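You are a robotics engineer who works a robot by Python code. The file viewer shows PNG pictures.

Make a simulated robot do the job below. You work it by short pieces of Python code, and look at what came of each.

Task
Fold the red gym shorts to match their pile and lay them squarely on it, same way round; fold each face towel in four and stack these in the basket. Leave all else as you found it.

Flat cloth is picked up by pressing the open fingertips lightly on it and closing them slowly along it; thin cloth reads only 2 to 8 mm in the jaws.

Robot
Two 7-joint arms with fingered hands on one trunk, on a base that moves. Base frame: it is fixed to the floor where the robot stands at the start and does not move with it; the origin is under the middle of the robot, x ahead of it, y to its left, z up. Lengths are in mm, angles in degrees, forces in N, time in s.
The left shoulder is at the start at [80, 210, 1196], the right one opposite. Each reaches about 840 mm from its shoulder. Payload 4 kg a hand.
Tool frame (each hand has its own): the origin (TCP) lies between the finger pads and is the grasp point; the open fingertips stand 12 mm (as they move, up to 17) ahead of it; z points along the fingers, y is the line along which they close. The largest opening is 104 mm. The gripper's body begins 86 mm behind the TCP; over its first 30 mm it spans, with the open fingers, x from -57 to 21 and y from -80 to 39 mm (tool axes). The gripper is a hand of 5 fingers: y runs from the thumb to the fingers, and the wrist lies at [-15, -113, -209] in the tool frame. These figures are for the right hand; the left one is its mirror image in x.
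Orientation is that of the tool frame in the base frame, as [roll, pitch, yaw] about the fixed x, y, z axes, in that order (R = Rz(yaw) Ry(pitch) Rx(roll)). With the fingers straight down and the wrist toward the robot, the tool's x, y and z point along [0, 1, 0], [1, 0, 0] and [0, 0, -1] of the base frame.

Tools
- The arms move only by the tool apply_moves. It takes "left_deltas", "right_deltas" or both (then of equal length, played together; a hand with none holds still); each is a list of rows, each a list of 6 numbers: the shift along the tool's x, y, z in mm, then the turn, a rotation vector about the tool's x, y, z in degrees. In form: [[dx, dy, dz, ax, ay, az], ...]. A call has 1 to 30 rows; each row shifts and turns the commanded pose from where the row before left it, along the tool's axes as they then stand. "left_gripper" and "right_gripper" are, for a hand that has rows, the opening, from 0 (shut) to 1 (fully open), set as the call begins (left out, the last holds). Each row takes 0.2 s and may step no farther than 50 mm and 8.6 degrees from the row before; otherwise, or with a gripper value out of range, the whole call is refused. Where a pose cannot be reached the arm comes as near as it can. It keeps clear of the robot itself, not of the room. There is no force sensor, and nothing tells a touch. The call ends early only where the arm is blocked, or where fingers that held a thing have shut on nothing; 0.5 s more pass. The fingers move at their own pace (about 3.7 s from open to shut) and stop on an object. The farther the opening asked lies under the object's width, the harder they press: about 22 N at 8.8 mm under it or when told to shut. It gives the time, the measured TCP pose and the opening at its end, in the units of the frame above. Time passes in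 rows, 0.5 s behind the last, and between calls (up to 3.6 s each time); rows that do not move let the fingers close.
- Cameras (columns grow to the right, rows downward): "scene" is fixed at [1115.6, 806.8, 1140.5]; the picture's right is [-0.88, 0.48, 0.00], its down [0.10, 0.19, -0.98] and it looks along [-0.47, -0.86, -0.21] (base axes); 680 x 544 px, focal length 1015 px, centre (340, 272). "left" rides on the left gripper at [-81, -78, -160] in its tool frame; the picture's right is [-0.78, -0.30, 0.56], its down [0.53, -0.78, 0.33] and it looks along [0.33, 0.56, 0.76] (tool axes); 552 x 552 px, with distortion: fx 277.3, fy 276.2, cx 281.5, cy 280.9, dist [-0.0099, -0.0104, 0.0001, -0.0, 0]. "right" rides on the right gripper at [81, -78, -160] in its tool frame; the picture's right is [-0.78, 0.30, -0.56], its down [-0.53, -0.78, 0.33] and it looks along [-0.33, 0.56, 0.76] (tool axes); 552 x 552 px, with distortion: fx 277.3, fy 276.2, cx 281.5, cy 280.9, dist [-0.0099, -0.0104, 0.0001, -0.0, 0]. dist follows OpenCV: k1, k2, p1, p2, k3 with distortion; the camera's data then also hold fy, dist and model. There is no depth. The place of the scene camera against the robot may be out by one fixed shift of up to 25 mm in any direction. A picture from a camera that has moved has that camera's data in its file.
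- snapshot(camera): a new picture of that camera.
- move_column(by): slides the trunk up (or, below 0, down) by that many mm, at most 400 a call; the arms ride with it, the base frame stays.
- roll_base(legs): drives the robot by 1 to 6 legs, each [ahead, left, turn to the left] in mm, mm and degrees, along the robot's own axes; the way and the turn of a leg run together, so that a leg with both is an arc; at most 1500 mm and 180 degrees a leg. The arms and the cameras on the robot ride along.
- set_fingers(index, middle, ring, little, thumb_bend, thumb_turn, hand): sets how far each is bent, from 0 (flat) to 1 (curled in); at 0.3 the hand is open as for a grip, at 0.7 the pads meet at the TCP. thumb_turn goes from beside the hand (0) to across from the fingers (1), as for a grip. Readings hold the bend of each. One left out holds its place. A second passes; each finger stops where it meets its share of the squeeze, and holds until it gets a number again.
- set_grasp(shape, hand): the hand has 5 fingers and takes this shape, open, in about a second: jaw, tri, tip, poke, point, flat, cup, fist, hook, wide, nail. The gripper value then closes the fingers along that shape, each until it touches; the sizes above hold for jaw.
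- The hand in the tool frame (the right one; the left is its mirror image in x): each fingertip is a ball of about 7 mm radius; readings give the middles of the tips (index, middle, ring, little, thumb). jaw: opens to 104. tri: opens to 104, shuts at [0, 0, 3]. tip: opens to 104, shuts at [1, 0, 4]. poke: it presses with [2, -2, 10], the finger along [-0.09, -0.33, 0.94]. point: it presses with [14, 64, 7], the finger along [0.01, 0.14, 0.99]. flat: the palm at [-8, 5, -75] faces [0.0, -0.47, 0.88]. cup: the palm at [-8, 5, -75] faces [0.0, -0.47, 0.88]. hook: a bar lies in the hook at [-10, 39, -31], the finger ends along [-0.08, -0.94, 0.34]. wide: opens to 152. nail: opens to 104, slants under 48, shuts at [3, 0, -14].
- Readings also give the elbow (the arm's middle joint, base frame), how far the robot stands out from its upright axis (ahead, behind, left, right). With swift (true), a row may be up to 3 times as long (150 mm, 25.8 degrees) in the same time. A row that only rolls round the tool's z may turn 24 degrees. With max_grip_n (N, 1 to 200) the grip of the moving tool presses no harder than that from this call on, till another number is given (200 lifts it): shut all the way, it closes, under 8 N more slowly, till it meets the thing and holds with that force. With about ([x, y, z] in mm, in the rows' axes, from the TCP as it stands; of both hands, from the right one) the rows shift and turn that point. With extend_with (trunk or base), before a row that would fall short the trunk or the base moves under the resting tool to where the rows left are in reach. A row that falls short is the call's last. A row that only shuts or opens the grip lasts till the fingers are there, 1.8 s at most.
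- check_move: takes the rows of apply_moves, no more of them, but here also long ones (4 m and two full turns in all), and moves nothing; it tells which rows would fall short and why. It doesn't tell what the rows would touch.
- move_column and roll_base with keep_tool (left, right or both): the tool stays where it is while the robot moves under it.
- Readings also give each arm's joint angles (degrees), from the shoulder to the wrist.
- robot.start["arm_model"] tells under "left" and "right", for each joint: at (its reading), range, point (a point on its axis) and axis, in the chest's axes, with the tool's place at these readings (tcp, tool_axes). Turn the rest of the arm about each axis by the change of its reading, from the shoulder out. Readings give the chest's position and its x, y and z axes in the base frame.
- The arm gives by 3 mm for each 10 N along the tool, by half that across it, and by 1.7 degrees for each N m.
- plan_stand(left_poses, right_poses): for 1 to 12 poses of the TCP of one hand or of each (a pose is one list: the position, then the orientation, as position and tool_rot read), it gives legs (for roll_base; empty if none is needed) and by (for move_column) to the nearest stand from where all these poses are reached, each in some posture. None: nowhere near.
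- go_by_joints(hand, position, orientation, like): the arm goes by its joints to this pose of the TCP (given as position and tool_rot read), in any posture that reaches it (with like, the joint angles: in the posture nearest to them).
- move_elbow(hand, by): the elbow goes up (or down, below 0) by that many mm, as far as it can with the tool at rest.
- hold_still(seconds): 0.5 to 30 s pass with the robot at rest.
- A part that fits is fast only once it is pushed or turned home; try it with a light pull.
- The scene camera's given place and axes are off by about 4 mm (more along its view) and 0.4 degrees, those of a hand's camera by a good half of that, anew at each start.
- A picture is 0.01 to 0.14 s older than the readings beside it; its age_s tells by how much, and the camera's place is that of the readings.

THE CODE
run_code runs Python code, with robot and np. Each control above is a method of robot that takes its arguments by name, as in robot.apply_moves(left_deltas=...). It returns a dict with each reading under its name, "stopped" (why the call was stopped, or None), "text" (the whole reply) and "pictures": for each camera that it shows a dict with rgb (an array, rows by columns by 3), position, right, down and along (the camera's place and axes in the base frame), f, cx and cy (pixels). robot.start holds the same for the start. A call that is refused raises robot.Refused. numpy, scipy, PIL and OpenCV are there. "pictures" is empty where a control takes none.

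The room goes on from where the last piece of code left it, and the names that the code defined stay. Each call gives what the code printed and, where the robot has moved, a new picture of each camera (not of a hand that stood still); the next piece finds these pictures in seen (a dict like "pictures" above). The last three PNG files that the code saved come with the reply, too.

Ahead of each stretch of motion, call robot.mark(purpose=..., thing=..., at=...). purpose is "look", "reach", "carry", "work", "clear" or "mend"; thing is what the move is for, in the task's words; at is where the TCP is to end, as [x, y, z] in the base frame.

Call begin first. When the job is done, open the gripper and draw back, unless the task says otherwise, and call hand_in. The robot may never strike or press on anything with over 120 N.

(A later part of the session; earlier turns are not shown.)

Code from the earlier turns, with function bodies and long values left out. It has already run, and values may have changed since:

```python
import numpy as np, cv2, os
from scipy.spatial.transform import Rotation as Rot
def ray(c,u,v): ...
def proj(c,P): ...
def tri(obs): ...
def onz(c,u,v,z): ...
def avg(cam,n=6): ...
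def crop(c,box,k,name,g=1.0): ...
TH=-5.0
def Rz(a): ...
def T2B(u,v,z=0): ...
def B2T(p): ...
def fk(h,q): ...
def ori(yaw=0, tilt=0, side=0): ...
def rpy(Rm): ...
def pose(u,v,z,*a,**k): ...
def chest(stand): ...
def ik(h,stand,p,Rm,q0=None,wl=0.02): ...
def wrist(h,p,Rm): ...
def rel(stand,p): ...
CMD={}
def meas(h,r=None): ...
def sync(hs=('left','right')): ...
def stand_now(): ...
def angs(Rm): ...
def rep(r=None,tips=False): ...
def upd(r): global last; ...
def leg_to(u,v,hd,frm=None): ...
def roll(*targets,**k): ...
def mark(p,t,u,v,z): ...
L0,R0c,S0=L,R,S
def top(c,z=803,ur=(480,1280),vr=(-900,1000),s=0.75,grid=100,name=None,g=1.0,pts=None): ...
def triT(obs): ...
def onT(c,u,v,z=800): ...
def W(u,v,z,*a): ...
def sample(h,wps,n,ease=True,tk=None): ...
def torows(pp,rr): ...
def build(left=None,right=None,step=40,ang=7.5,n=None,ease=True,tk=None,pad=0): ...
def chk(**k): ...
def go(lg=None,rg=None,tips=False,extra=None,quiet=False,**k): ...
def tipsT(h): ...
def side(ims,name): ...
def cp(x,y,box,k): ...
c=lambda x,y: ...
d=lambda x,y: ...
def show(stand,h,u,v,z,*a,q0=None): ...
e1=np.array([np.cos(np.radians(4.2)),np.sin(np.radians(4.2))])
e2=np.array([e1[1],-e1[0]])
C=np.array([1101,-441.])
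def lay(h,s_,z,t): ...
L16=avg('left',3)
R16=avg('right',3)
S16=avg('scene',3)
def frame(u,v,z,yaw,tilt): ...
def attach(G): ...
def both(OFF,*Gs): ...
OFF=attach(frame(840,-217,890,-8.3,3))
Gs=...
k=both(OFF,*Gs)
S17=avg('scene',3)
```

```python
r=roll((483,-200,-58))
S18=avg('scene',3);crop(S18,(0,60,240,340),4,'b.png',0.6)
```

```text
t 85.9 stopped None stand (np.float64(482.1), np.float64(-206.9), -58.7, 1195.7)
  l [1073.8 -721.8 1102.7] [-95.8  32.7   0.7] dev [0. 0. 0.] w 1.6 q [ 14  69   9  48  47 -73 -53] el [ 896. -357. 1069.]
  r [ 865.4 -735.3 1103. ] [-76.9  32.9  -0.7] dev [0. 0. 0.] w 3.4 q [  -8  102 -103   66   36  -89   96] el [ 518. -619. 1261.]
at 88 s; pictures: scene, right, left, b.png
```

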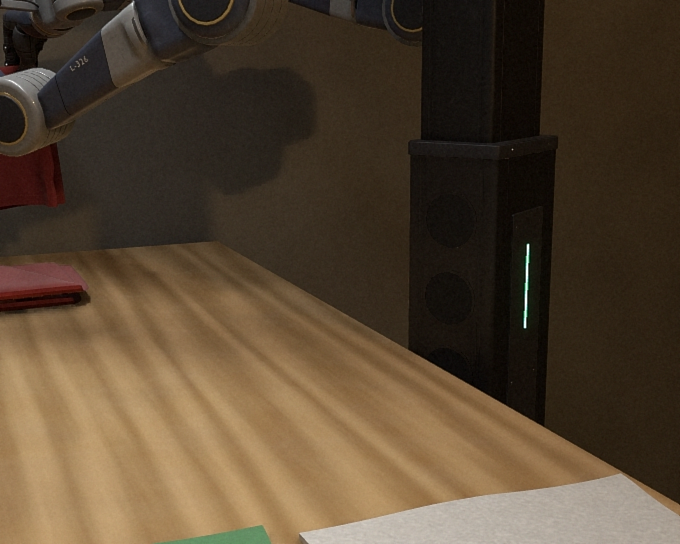

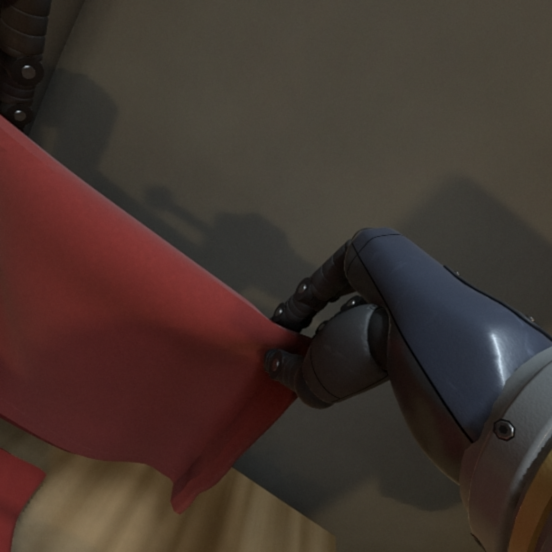

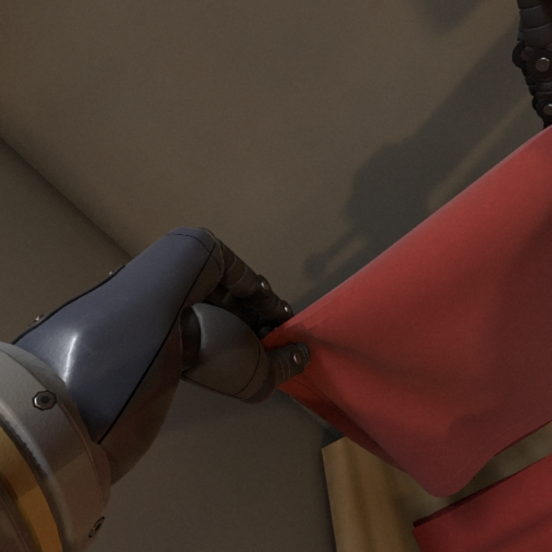

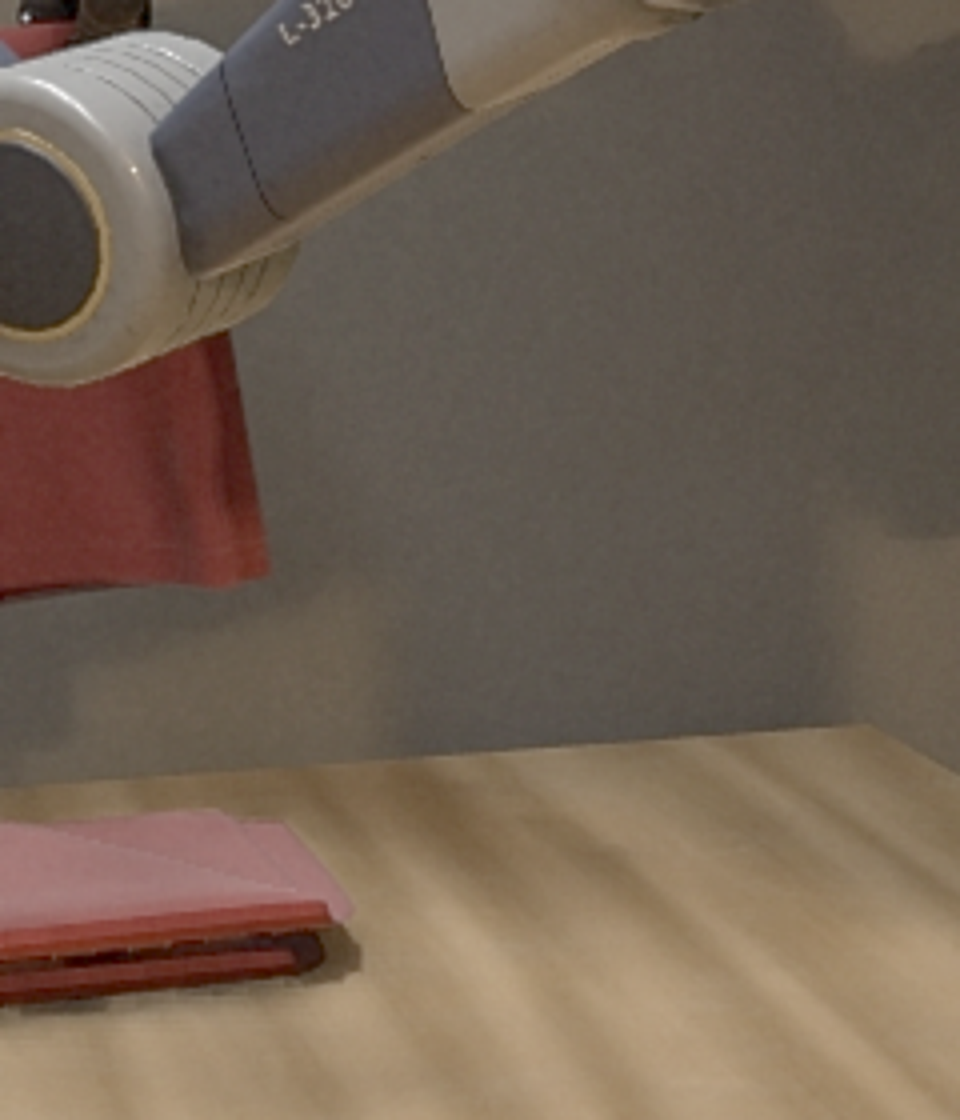

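```python
R18=avg('right',4);L18=avg('left',4)
print(triT([(S18,67,203.5),(R18,177,513)]))
def onV(c,x,y,v):
    o,d=ray(c,x,y);o=Rz(-TH)@o;d=Rz(-TH)@d;return (o+d*(v-o[1])/d[1]).round(1)
for v in (-720,-740,-760): print(v,onV(S18,67,203.5,v),onV(S18,0,209,v),onV(L18,442,498,v),onV(L18,551,423,v),onV(R18,177,513,v),onV(R18,0,420,v),onV(R18,100,460,v))
print('scene offs',triT([(S0,183.5,384.5),(L0,406.5,84)]), onT(S0,183.5,384.5,803), onT(S0,335,355,803),onT(S0,365.5,372,803))
side([crop(L18,(280,340,552,552),3,'t.png',0.6),crop(R18,(0,340,280,552),3,'t.png',0.6)],'a.png');os.remove('t.png')
print(onT(L18,414,523,830))
```

```text
(array([ 809.9, -714.9,  907.2]), [8.2, 8.2])
-720 [ 801.1 -720.   908.5] [ 901.8 -720.   906. ] [1081.1 -720.   835.5] [ 956.2 -720.   875.3] [ 815.1 -720.   896.9] [ 992.1 -720.   867.6] [ 901.3 -720.   901.9]
-740 [ 798.1 -740.   905.7] [ 900.1 -740.   903.1] [1090.6 -740.   790. ] [ 949.8 -740.   834.9] [ 802.3 -740.   857.8] [1002.6 -740.   824.7] [ 899.8 -740.   863.5]
-760 [ 795.2 -760.   902.8] [ 898.3 -760.   900.2] [1100.1 -760.   744.5] [ 943.4 -760.   794.4] [ 789.5 -760.   818.7] [1013.2 -760.   781.7] [ 898.4 -760.   825.1]
scene offs (array([791.8, -69.1, 809.4]), [0.4, 0.4]) [787.1 -87.  803. ] [ 601.  -120.7  803. ] [595.8 -49.6 803. ]
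[1120.6 -711.7  830. ]
at 91 s; pictures: a.png
```

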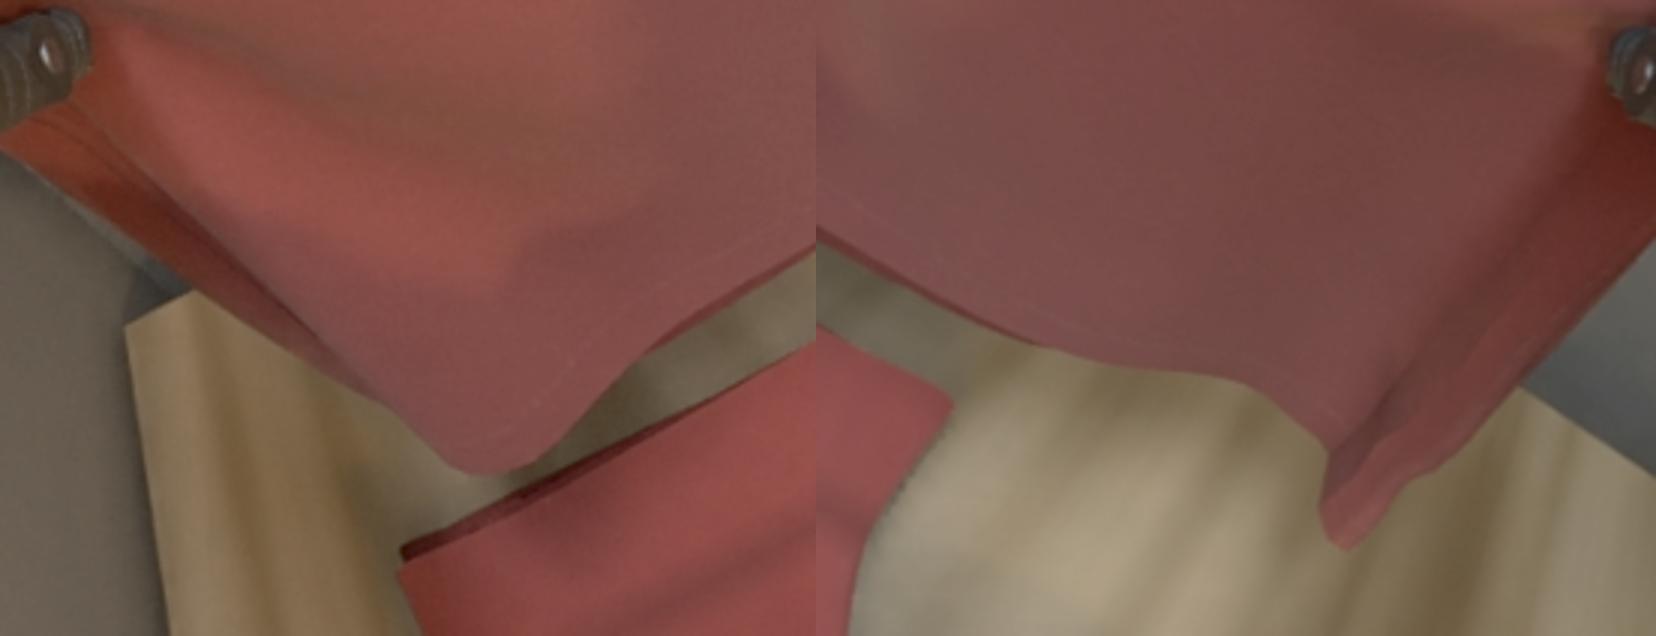

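```python
def layG(s_,z,t,e=-139):
    p=C+e1*e+e2*s_;return frame(p[0],p[1],z,-85.8,t)
Gs=[layG(272,1060,33),layG(246,1030,33),layG(190,985,34),layG(120,927,35),layG(66,882,36),layG(42,864,36)]
k=both(OFF,*Gs)
rr=chk(**k,step=20)
if 'every row' in rr['text']:
    r=go(**k,step=18)
L19=avg('left',3);R19=avg('right',3);S19=avg('scene',3)
crop(S19,(0,160,240,340),5,'b.png',0.6)
a=top(L19,838,(750,1200),(-780,-380),1.7,50);b=top(R19,838,(750,1200),(-780,-380),1.7,50)
side([a,b],'c.png')
```

```text
23 rows: every row is in reach
left fingertips at the last pose, as now bent (base frame): [[1017.0, -579.0, 861.0], [1034.0, -582.0, 860.0], [1049.0, -581.0, 865.0], [1058.0, -609.0, 898.0], [1022.0, -564.0, 853.0]]
right fingertips at the last pose, as now bent (base frame): [[821.0, -575.0, 861.0], [808.0, -579.0, 860.0], [787.0, -578.0, 864.0], [776.0, -605.0, 897.0], [811.0, -560.0, 851.0]]
t 97.4 stopped None stand (np.float64(482.1), np.float64(-206.9), -58.6, 1195.8)
  l [1069.3 -485.   863.9] [-95.9  35.4   1.3] dev [ 0.   0.4 -0.1] w 1.6 q [ 35  26  12  70  66 -85 -83] el [ 808. -213.  919.]
  r [ 861.8 -501.2  863.9] [-76.   35.5  -1.2] dev [ 0.2 -0.5 -0.1] w 3.4 q [ -41   71 -111   55   26 -106  126] el [ 612. -488. 1107.]
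at 97 s; pictures: scene, right, left, b.png, c.png
```

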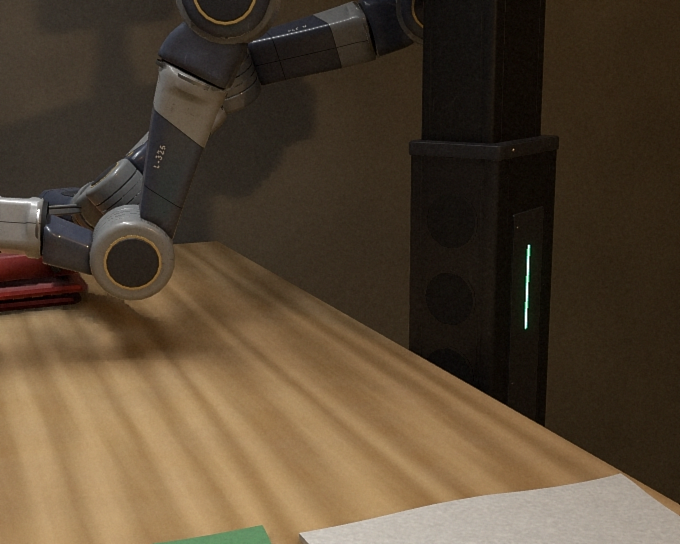

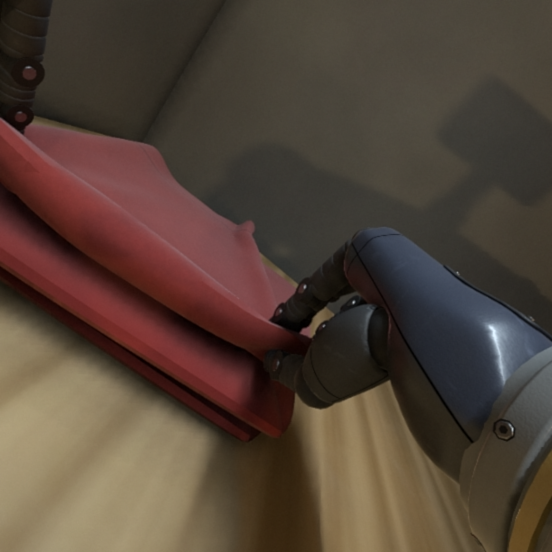

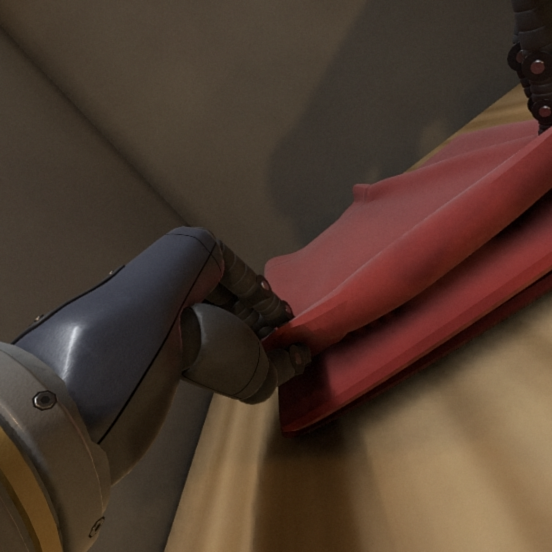

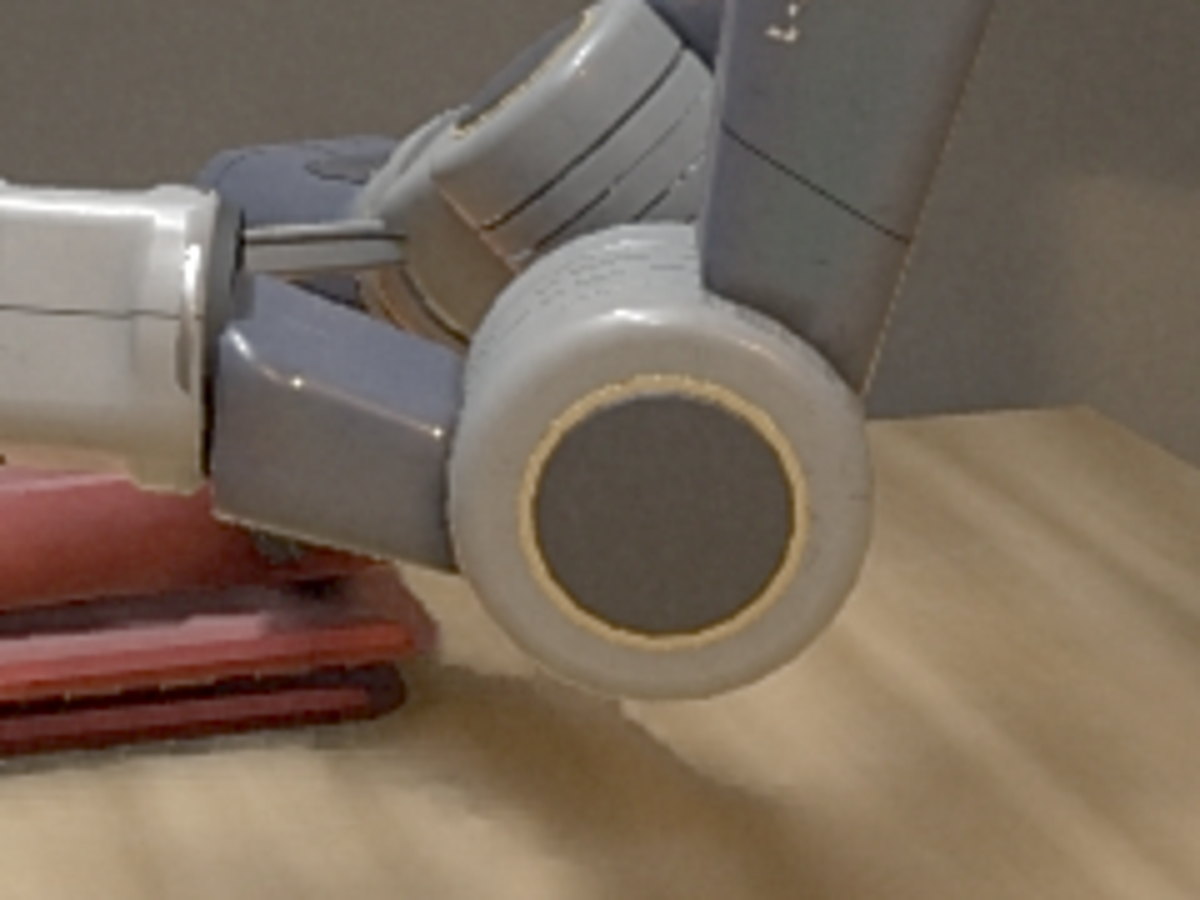

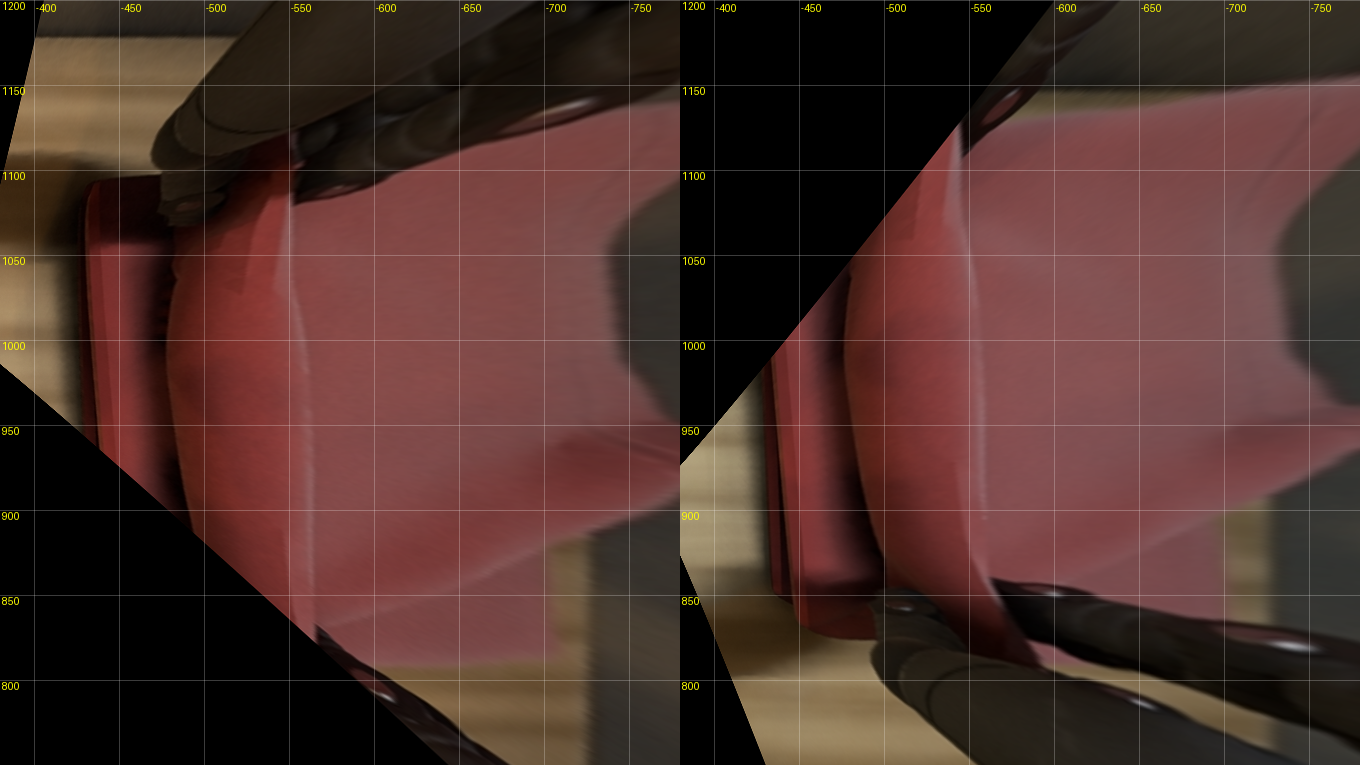

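```python
print('waist arch',triT([(L19,359,184.5),(R19,250,221.5)]))
print('waist far',triT([(L19,267,262),(R19,157,148)]))
print('hem',onT(L19,470,132,838),onT(R19,298,286,838))
crop(L19,(240,100,552,450),3,'a.png',0.6);crop(R19,(0,100,340,450),3,'b.png',0.6)
```

```text
waist arch (array([ 943. , -702.7,  868.1]), [0.4, 0.4])
waist far (array([1119., -754.,  852.]), [0.2, 0.2])
hem [ 813.  -685.8  838. ] [ 832.3 -717.8  838. ]
at 97 s; pictures: a.png, b.png
```

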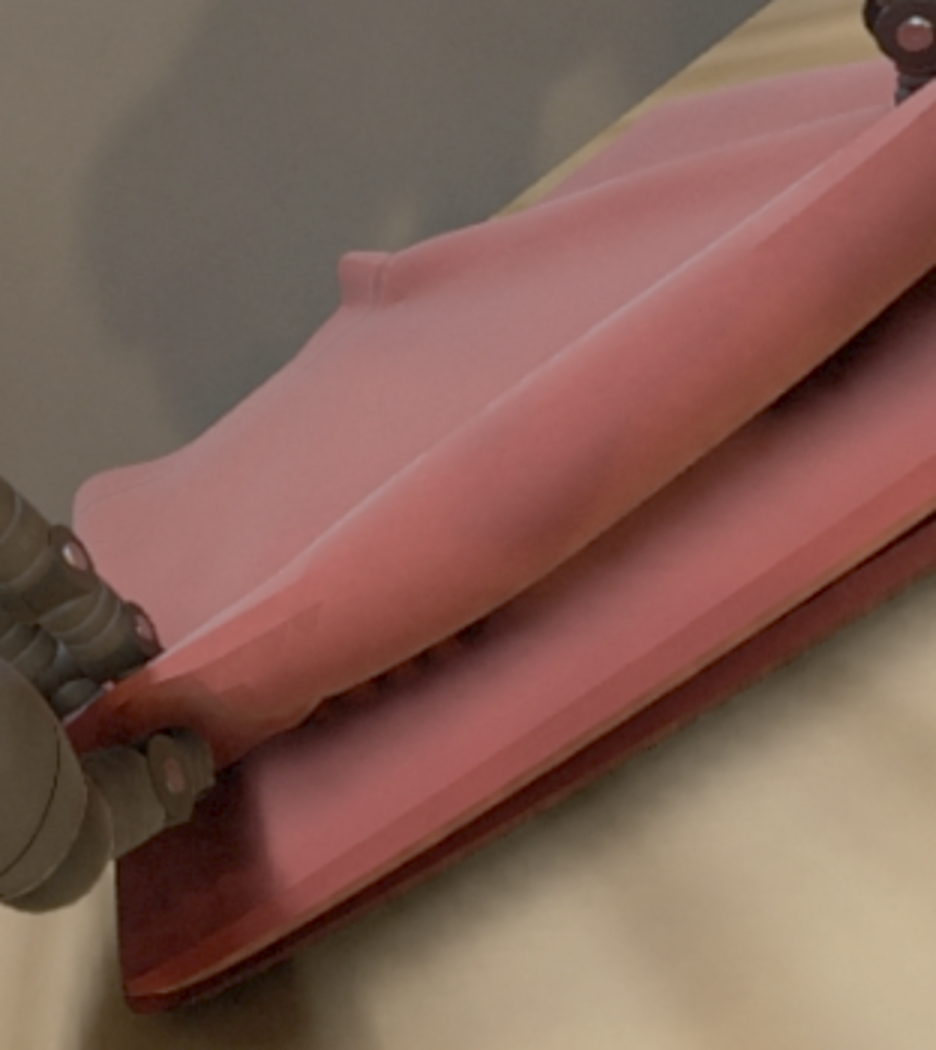

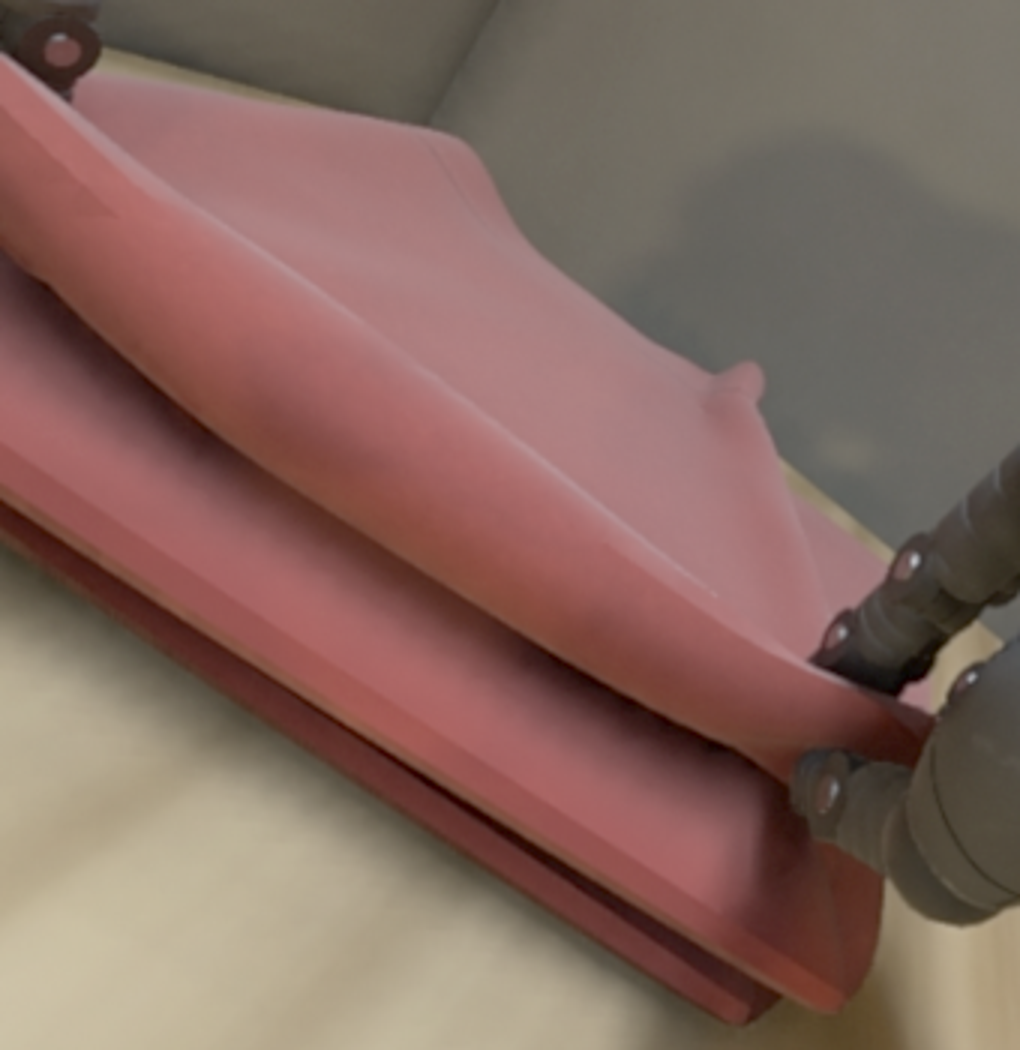

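```python
r=go(**both(OFF,layG(20,856,38)),step=8)
mark('clear','red gym shorts',965,-380,960)
r=go(**both(OFF,layG(20,857,38)),n=4,lg=0.3,rg=0.3,tips=True)
r=go(**both(OFF,layG(-15,868,38),layG(-50,905,32),layG(-55,975,15)),step=25,tk=[0,.3,.6,1])
L20=avg('left',3);R20=avg('right',3);S20=avg('scene',3)
crop(S20,(0,200,200,340),6,'b.png',0.6)
a=top(L20,840,(750,1200),(-780,-380),1.7,50);b=top(R20,840,(750,1200),(-780,-380),1.7,50)
side([a,b],'c.png')
```

```text
t 99.2 stopped None stand (np.float64(482.1), np.float64(-206.9), -58.7, 1195.8)
  l [1067.8 -463.6  856. ] [-95.9  37.7   1.5] dev [ 0.2 -0.1  0. ] w 1.2 q [ 48  24  -2  70  75 -84 -86] el [ 806. -182.  914.]
  r [ 859.9 -479.   855.9] [-76.   37.8  -1.8] dev [-0.1 -0.2 -0.1] w 3.4 q [ -46   70 -112   51   27 -107  127] el [ 619. -462. 1100.]
t 101.5 stopped None stand (np.float64(482.1), np.float64(-206.9), -58.7, 1195.7)
  l [1067.8 -462.9  856.6] [-95.9  37.6   1.5] dev [ 0.2  0.6 -0.4] w 31.0 q [ 48  24  -2  70  75 -84 -85] el [ 806. -182.  914.]
    tips [[-6.0, 23.6, 5.2], [11.2, 23.2, 3.5], [27.5, 22.6, 0.6], [43.2, 24.9, -12.7], [-0.2, -24.0, 3.1]] [0.58, 0.58, 0.58, 0.58, 0.58, 1.0]
  r [ 859.9 -478.2  856.9] [-76.   37.7  -1.8] dev [-0.1  0.6 -0.1] w 31.3 q [ -46   70 -112   51   27 -108  127] el [ 619. -462. 1100.]
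    tips [[6.5, 23.2, 4.1], [-11.3, 22.9, 3.4], [-27.4, 24.4, -0.9], [-41.7, 26.0, -11.4], [0.2, -24.3, 2.8]] [0.58, 0.58, 0.58, 0.58, 0.59, 1.0]
t 104.9 stopped None stand (np.float64(482.1), np.float64(-206.9), -58.6, 1195.4)
  l [1061.9 -387.9  975.2] [-94.4  14.7  -2.4] dev [-0.3  0.8  0.2] w 31.0 q [ 75  45 -37  89  77 -94 -48] el [892. -97. 971.]
  r [ 854.2 -403.8  974.6] [-77.6  15.1   2.1] dev [-0.3  0.2 -0.4] w 31.0 q [ -41   86  -95   69   45 -114  122] el [ 623. -494. 1179.]
at 105 s; pictures: scene, right, left, b.png, c.png
```

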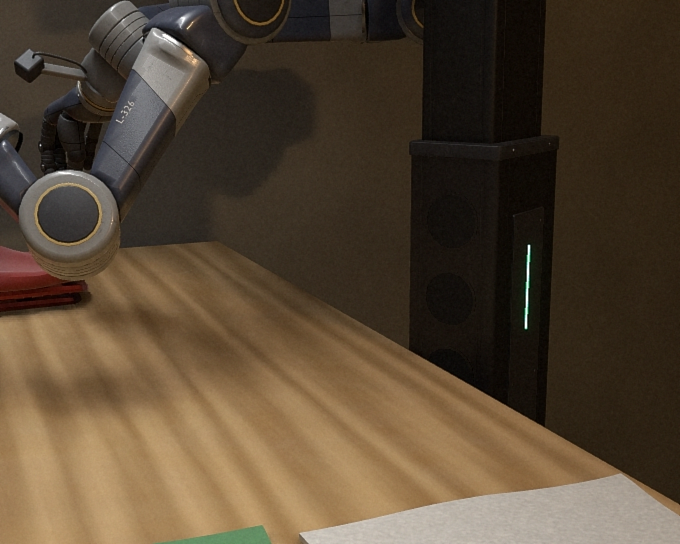

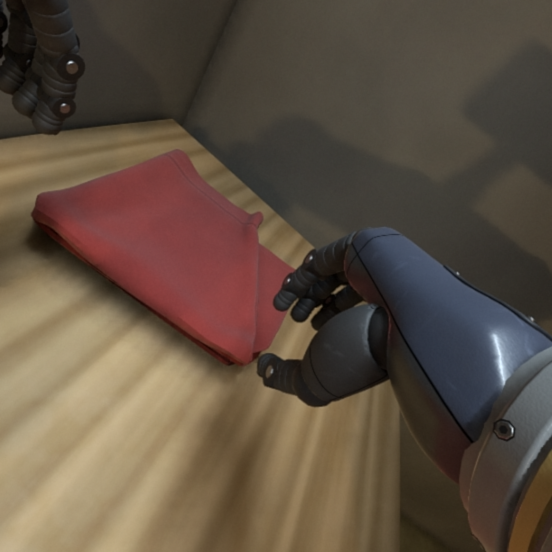

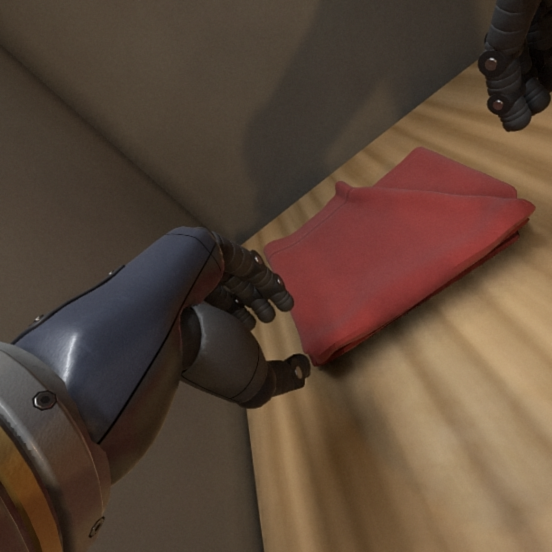

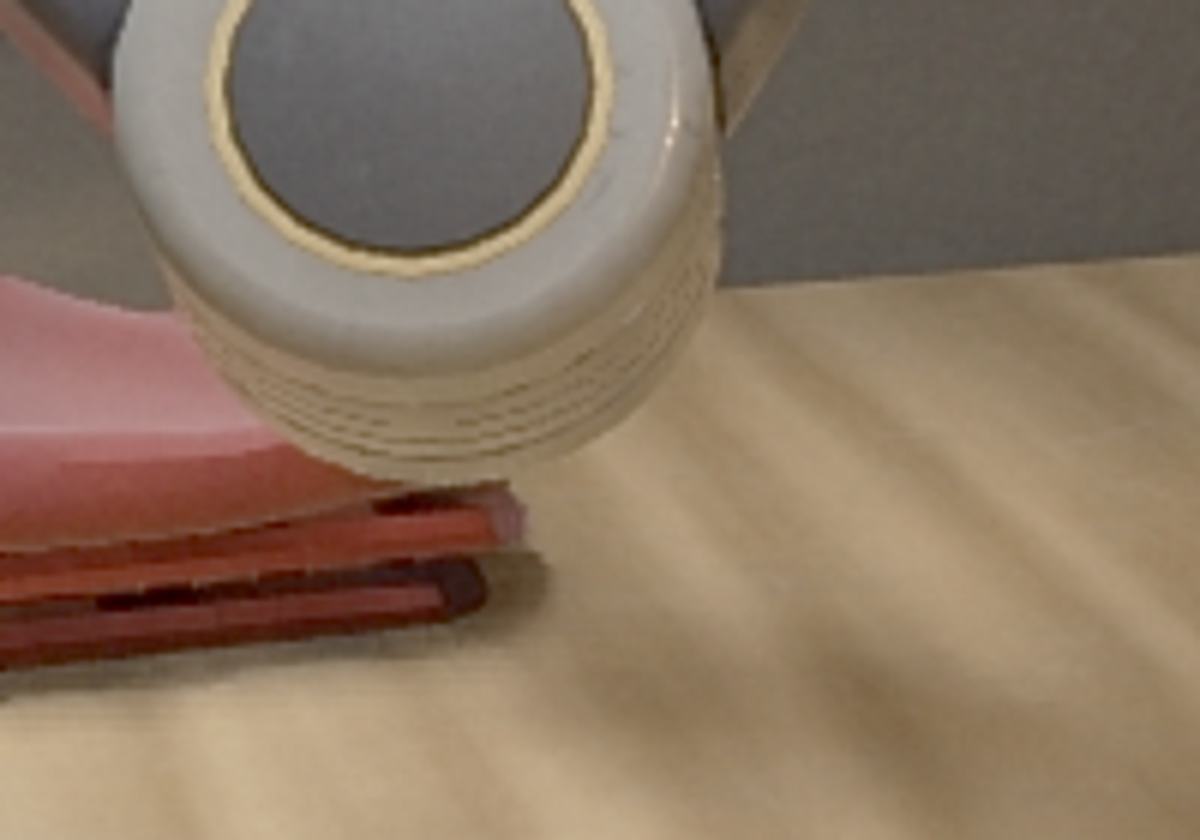

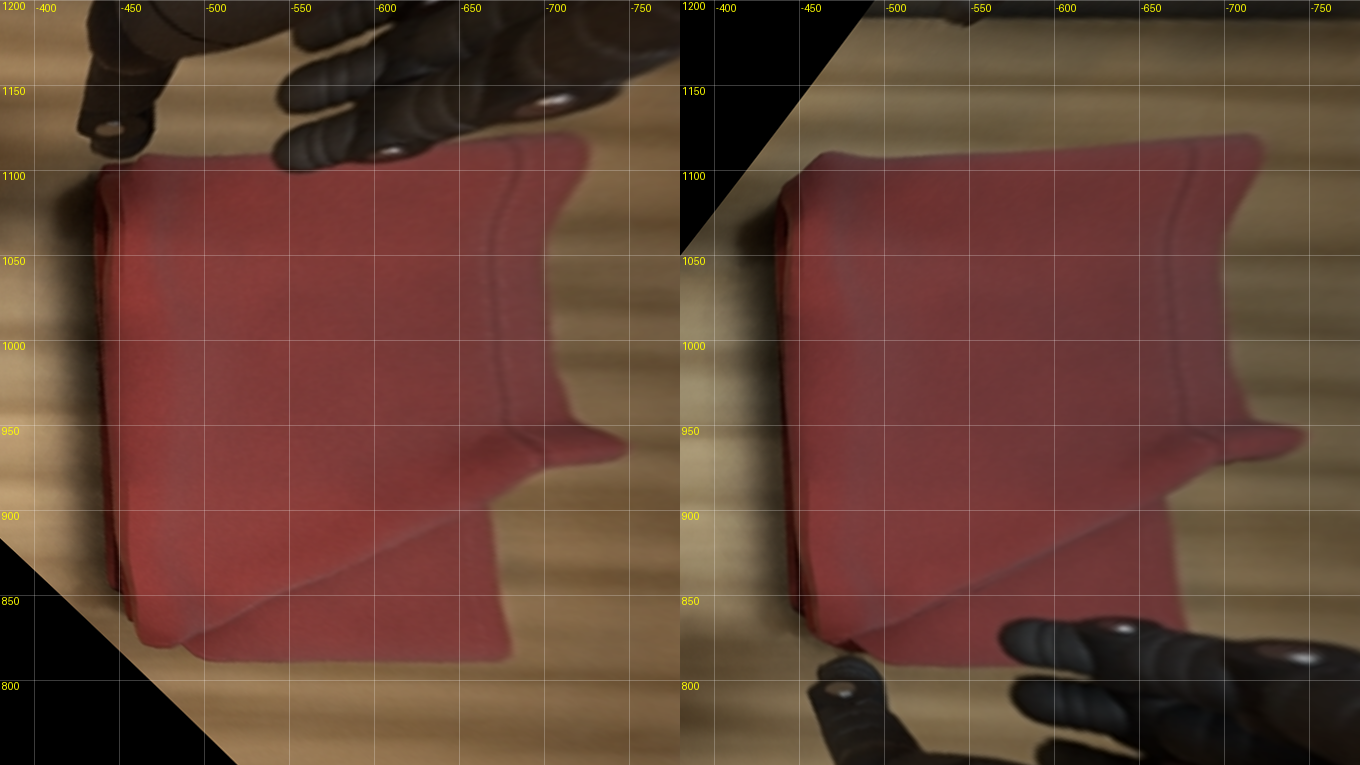

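```python
crop(L20,(250,130,552,380),4,'a.png',0.6);crop(R20,(20,135,310,380),4,'b.png',0.6)
print('waist arch',triT([(L20,337,182),(R20,261,212)]))
print('waist far',triT([(L20,265,248),(R20,181,150)]))
print('fold near',triT([(L20,535,207),(R20,247,363)]))
print('fold far',triT([(L20,316,365),(R20,32,215)]))
```

```text
waist arch (array([ 940.7, -713.4,  859.4]), [0.4, 0.4])
waist far (array([1117.9, -723.2,  837.6]), [1.0, 1.0])
fold near (array([ 826.3, -458.4,  847.3]), [0.1, 0.1])
fold far (array([1111.5, -460. ,  809.1]), [0.1, 0.1])
at 105 s; pictures: a.png, b.png
```

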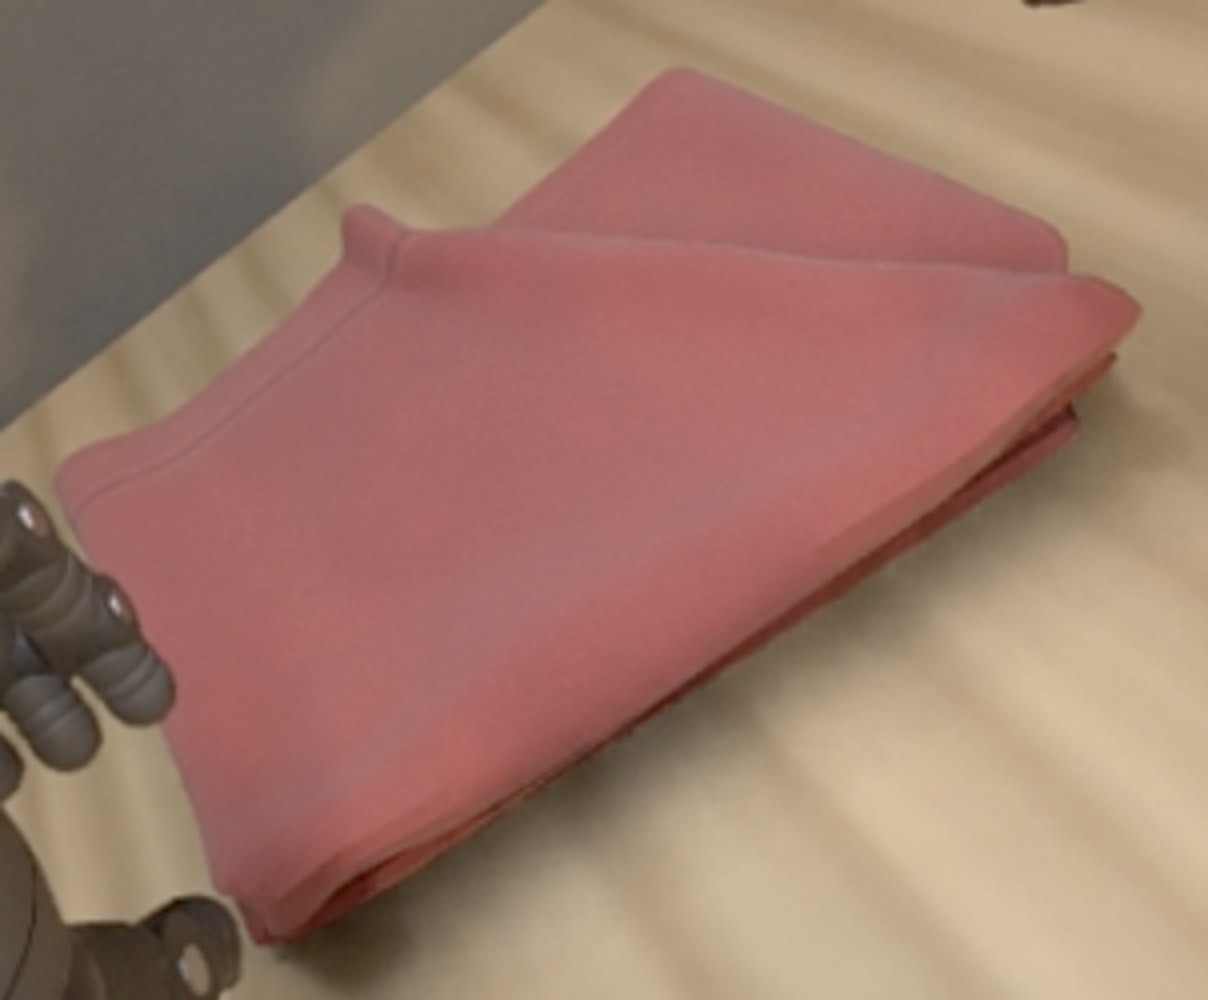

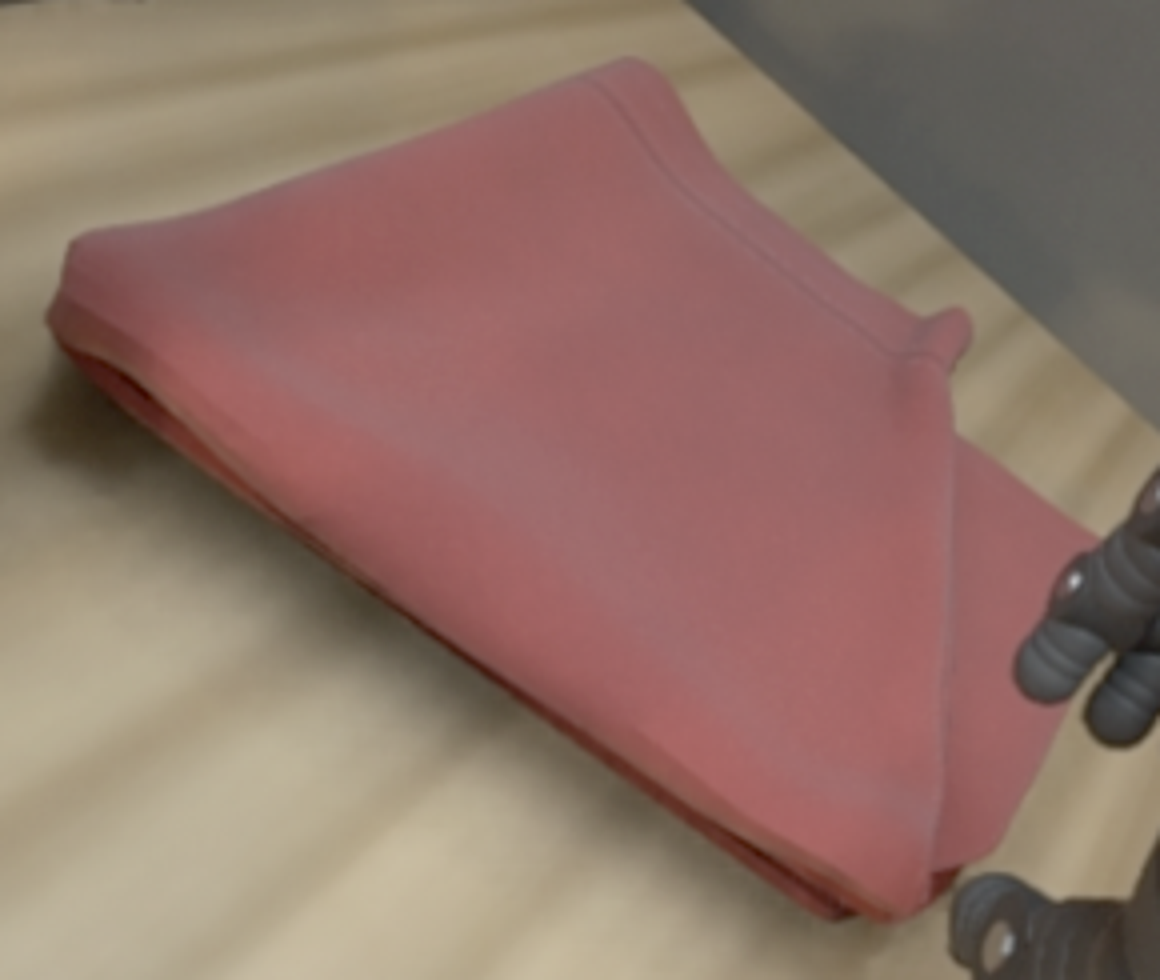

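```python
mark('reach','white face towel',670,530,814)
r=roll((200,420,0))
L21=avg('left',4);R21=avg('right',4)
top(L21,803,(480,1280),(200,1050),1.2,50,'a.png');top(R21,803,(480,1280),(200,1050),1.2,50,'b.png')
```

```text
t 109.3 stopped None stand (np.float64(195.9), np.float64(422.3), 0.2, 1195.6)
  l [656.5 823.  975.1] [-35.9  14.9  -2.4] dev [0. 0. 0.] w 31.0 q [ 75  45 -37  89  77 -94 -48] el [319. 830. 971.]
  r [560.6 637.4 975. ] [-19.2  14.9   2.4] dev [0. 0. 0.] w 31.0 q [ -40   86  -95   70   45 -114  122] el [ 519.  393. 1178.]
at 109 s; pictures: scene, right, left, a.png, b.png
```

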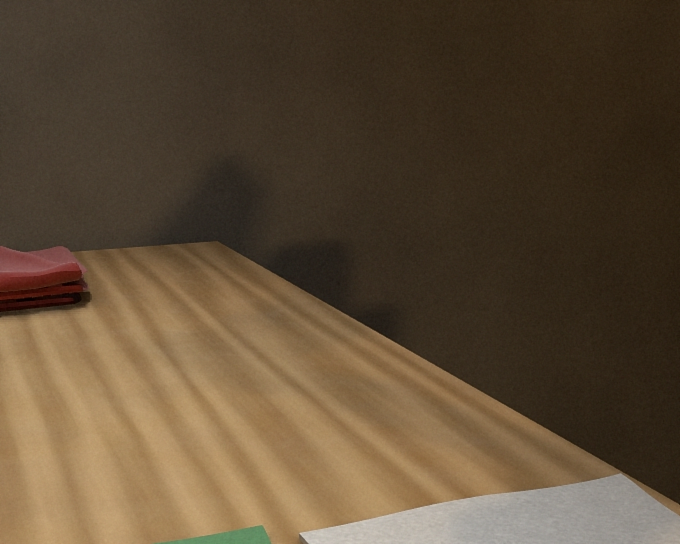

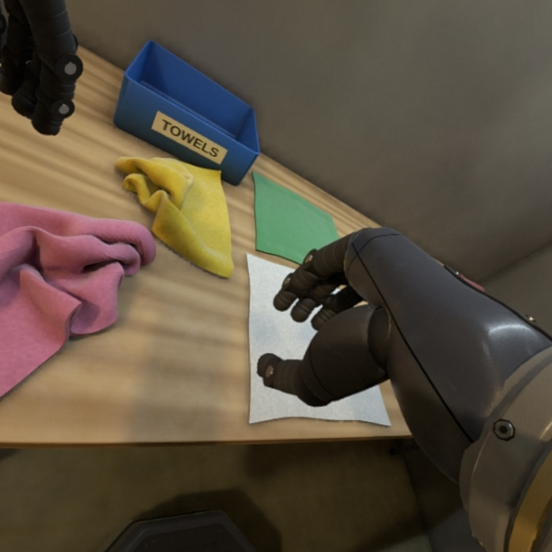

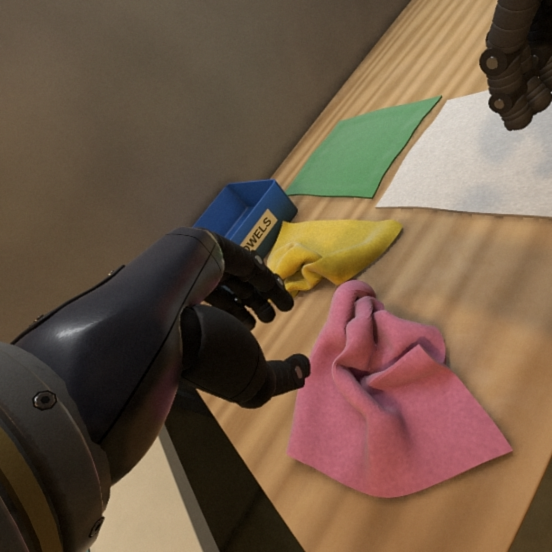

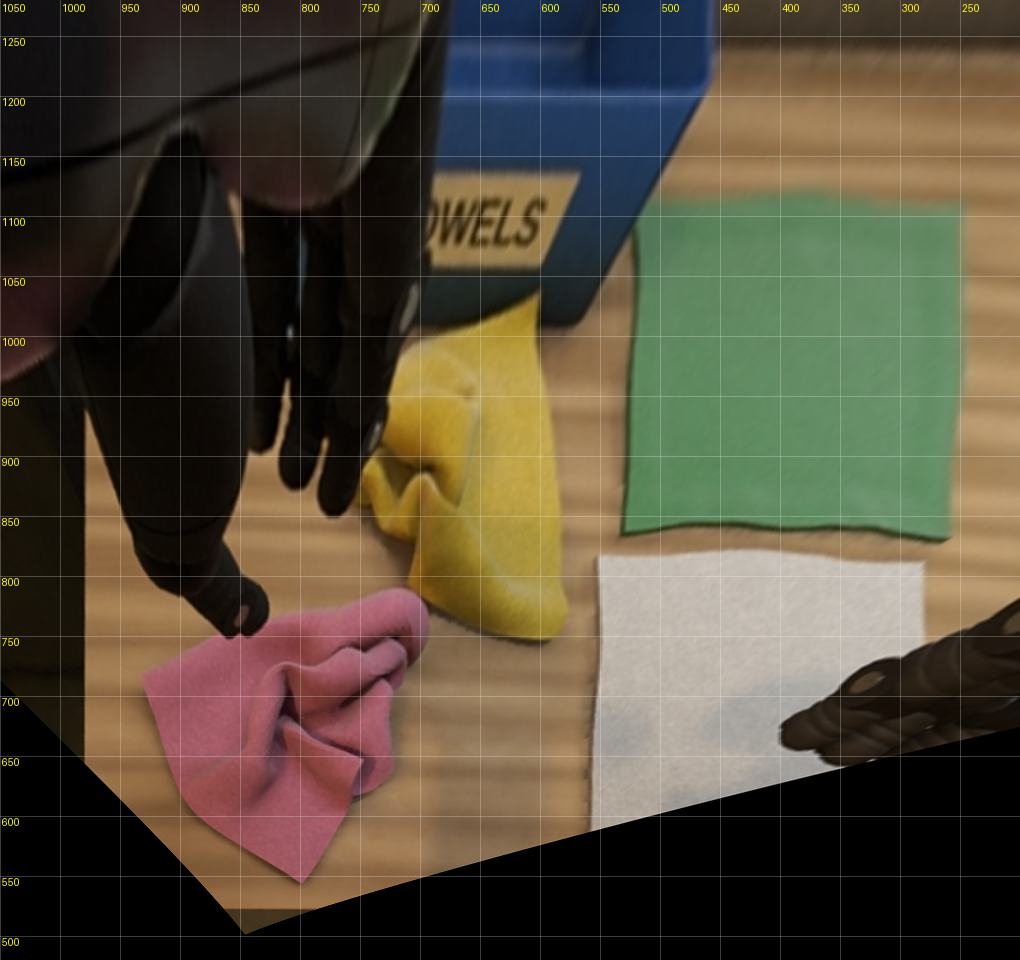

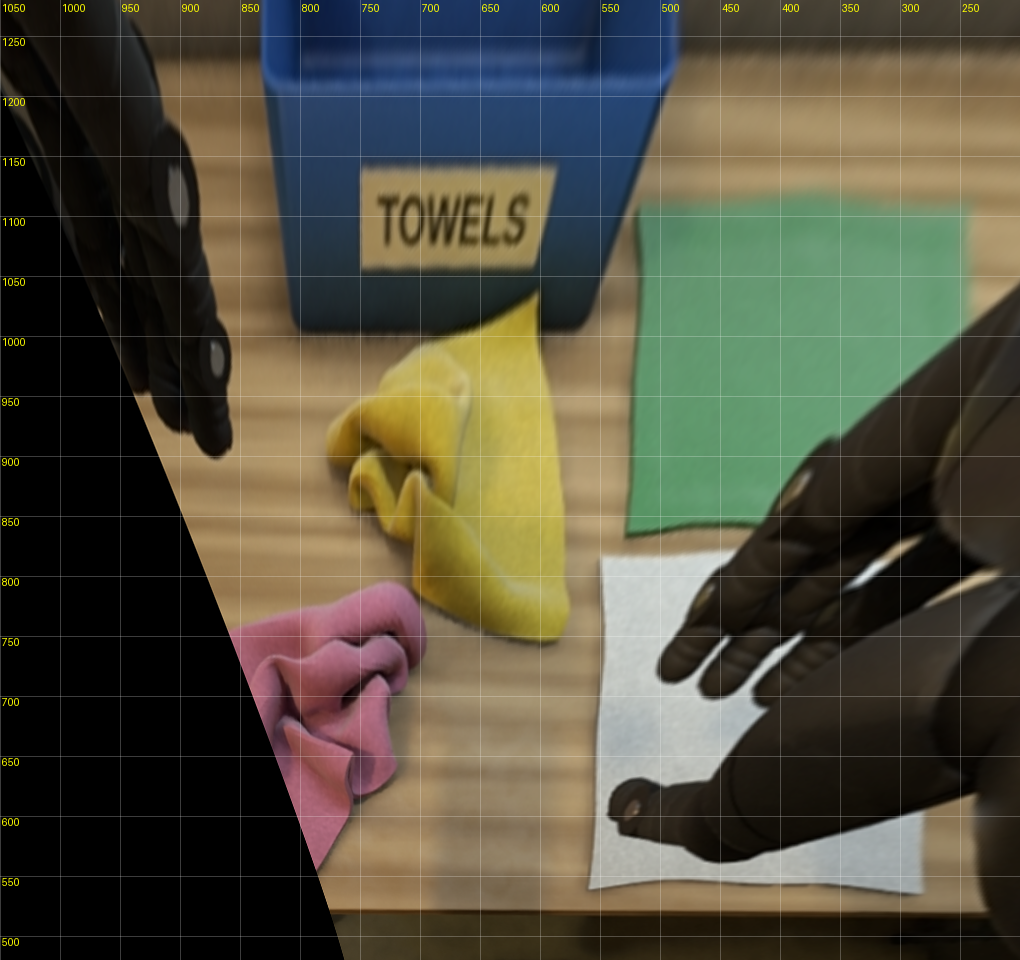

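```python
L21=avg('left',10);R21=avg('right',10)
crop(L21,(270,265,530,510),5,'a.png',0.8);crop(R21,(100,30,350,290),5,'b.png',0.8);crop(L21,(250,80,552,310),4,'c.png',0.8)
```

```text
at 109 s; pictures: a.png, b.png, c.png
```

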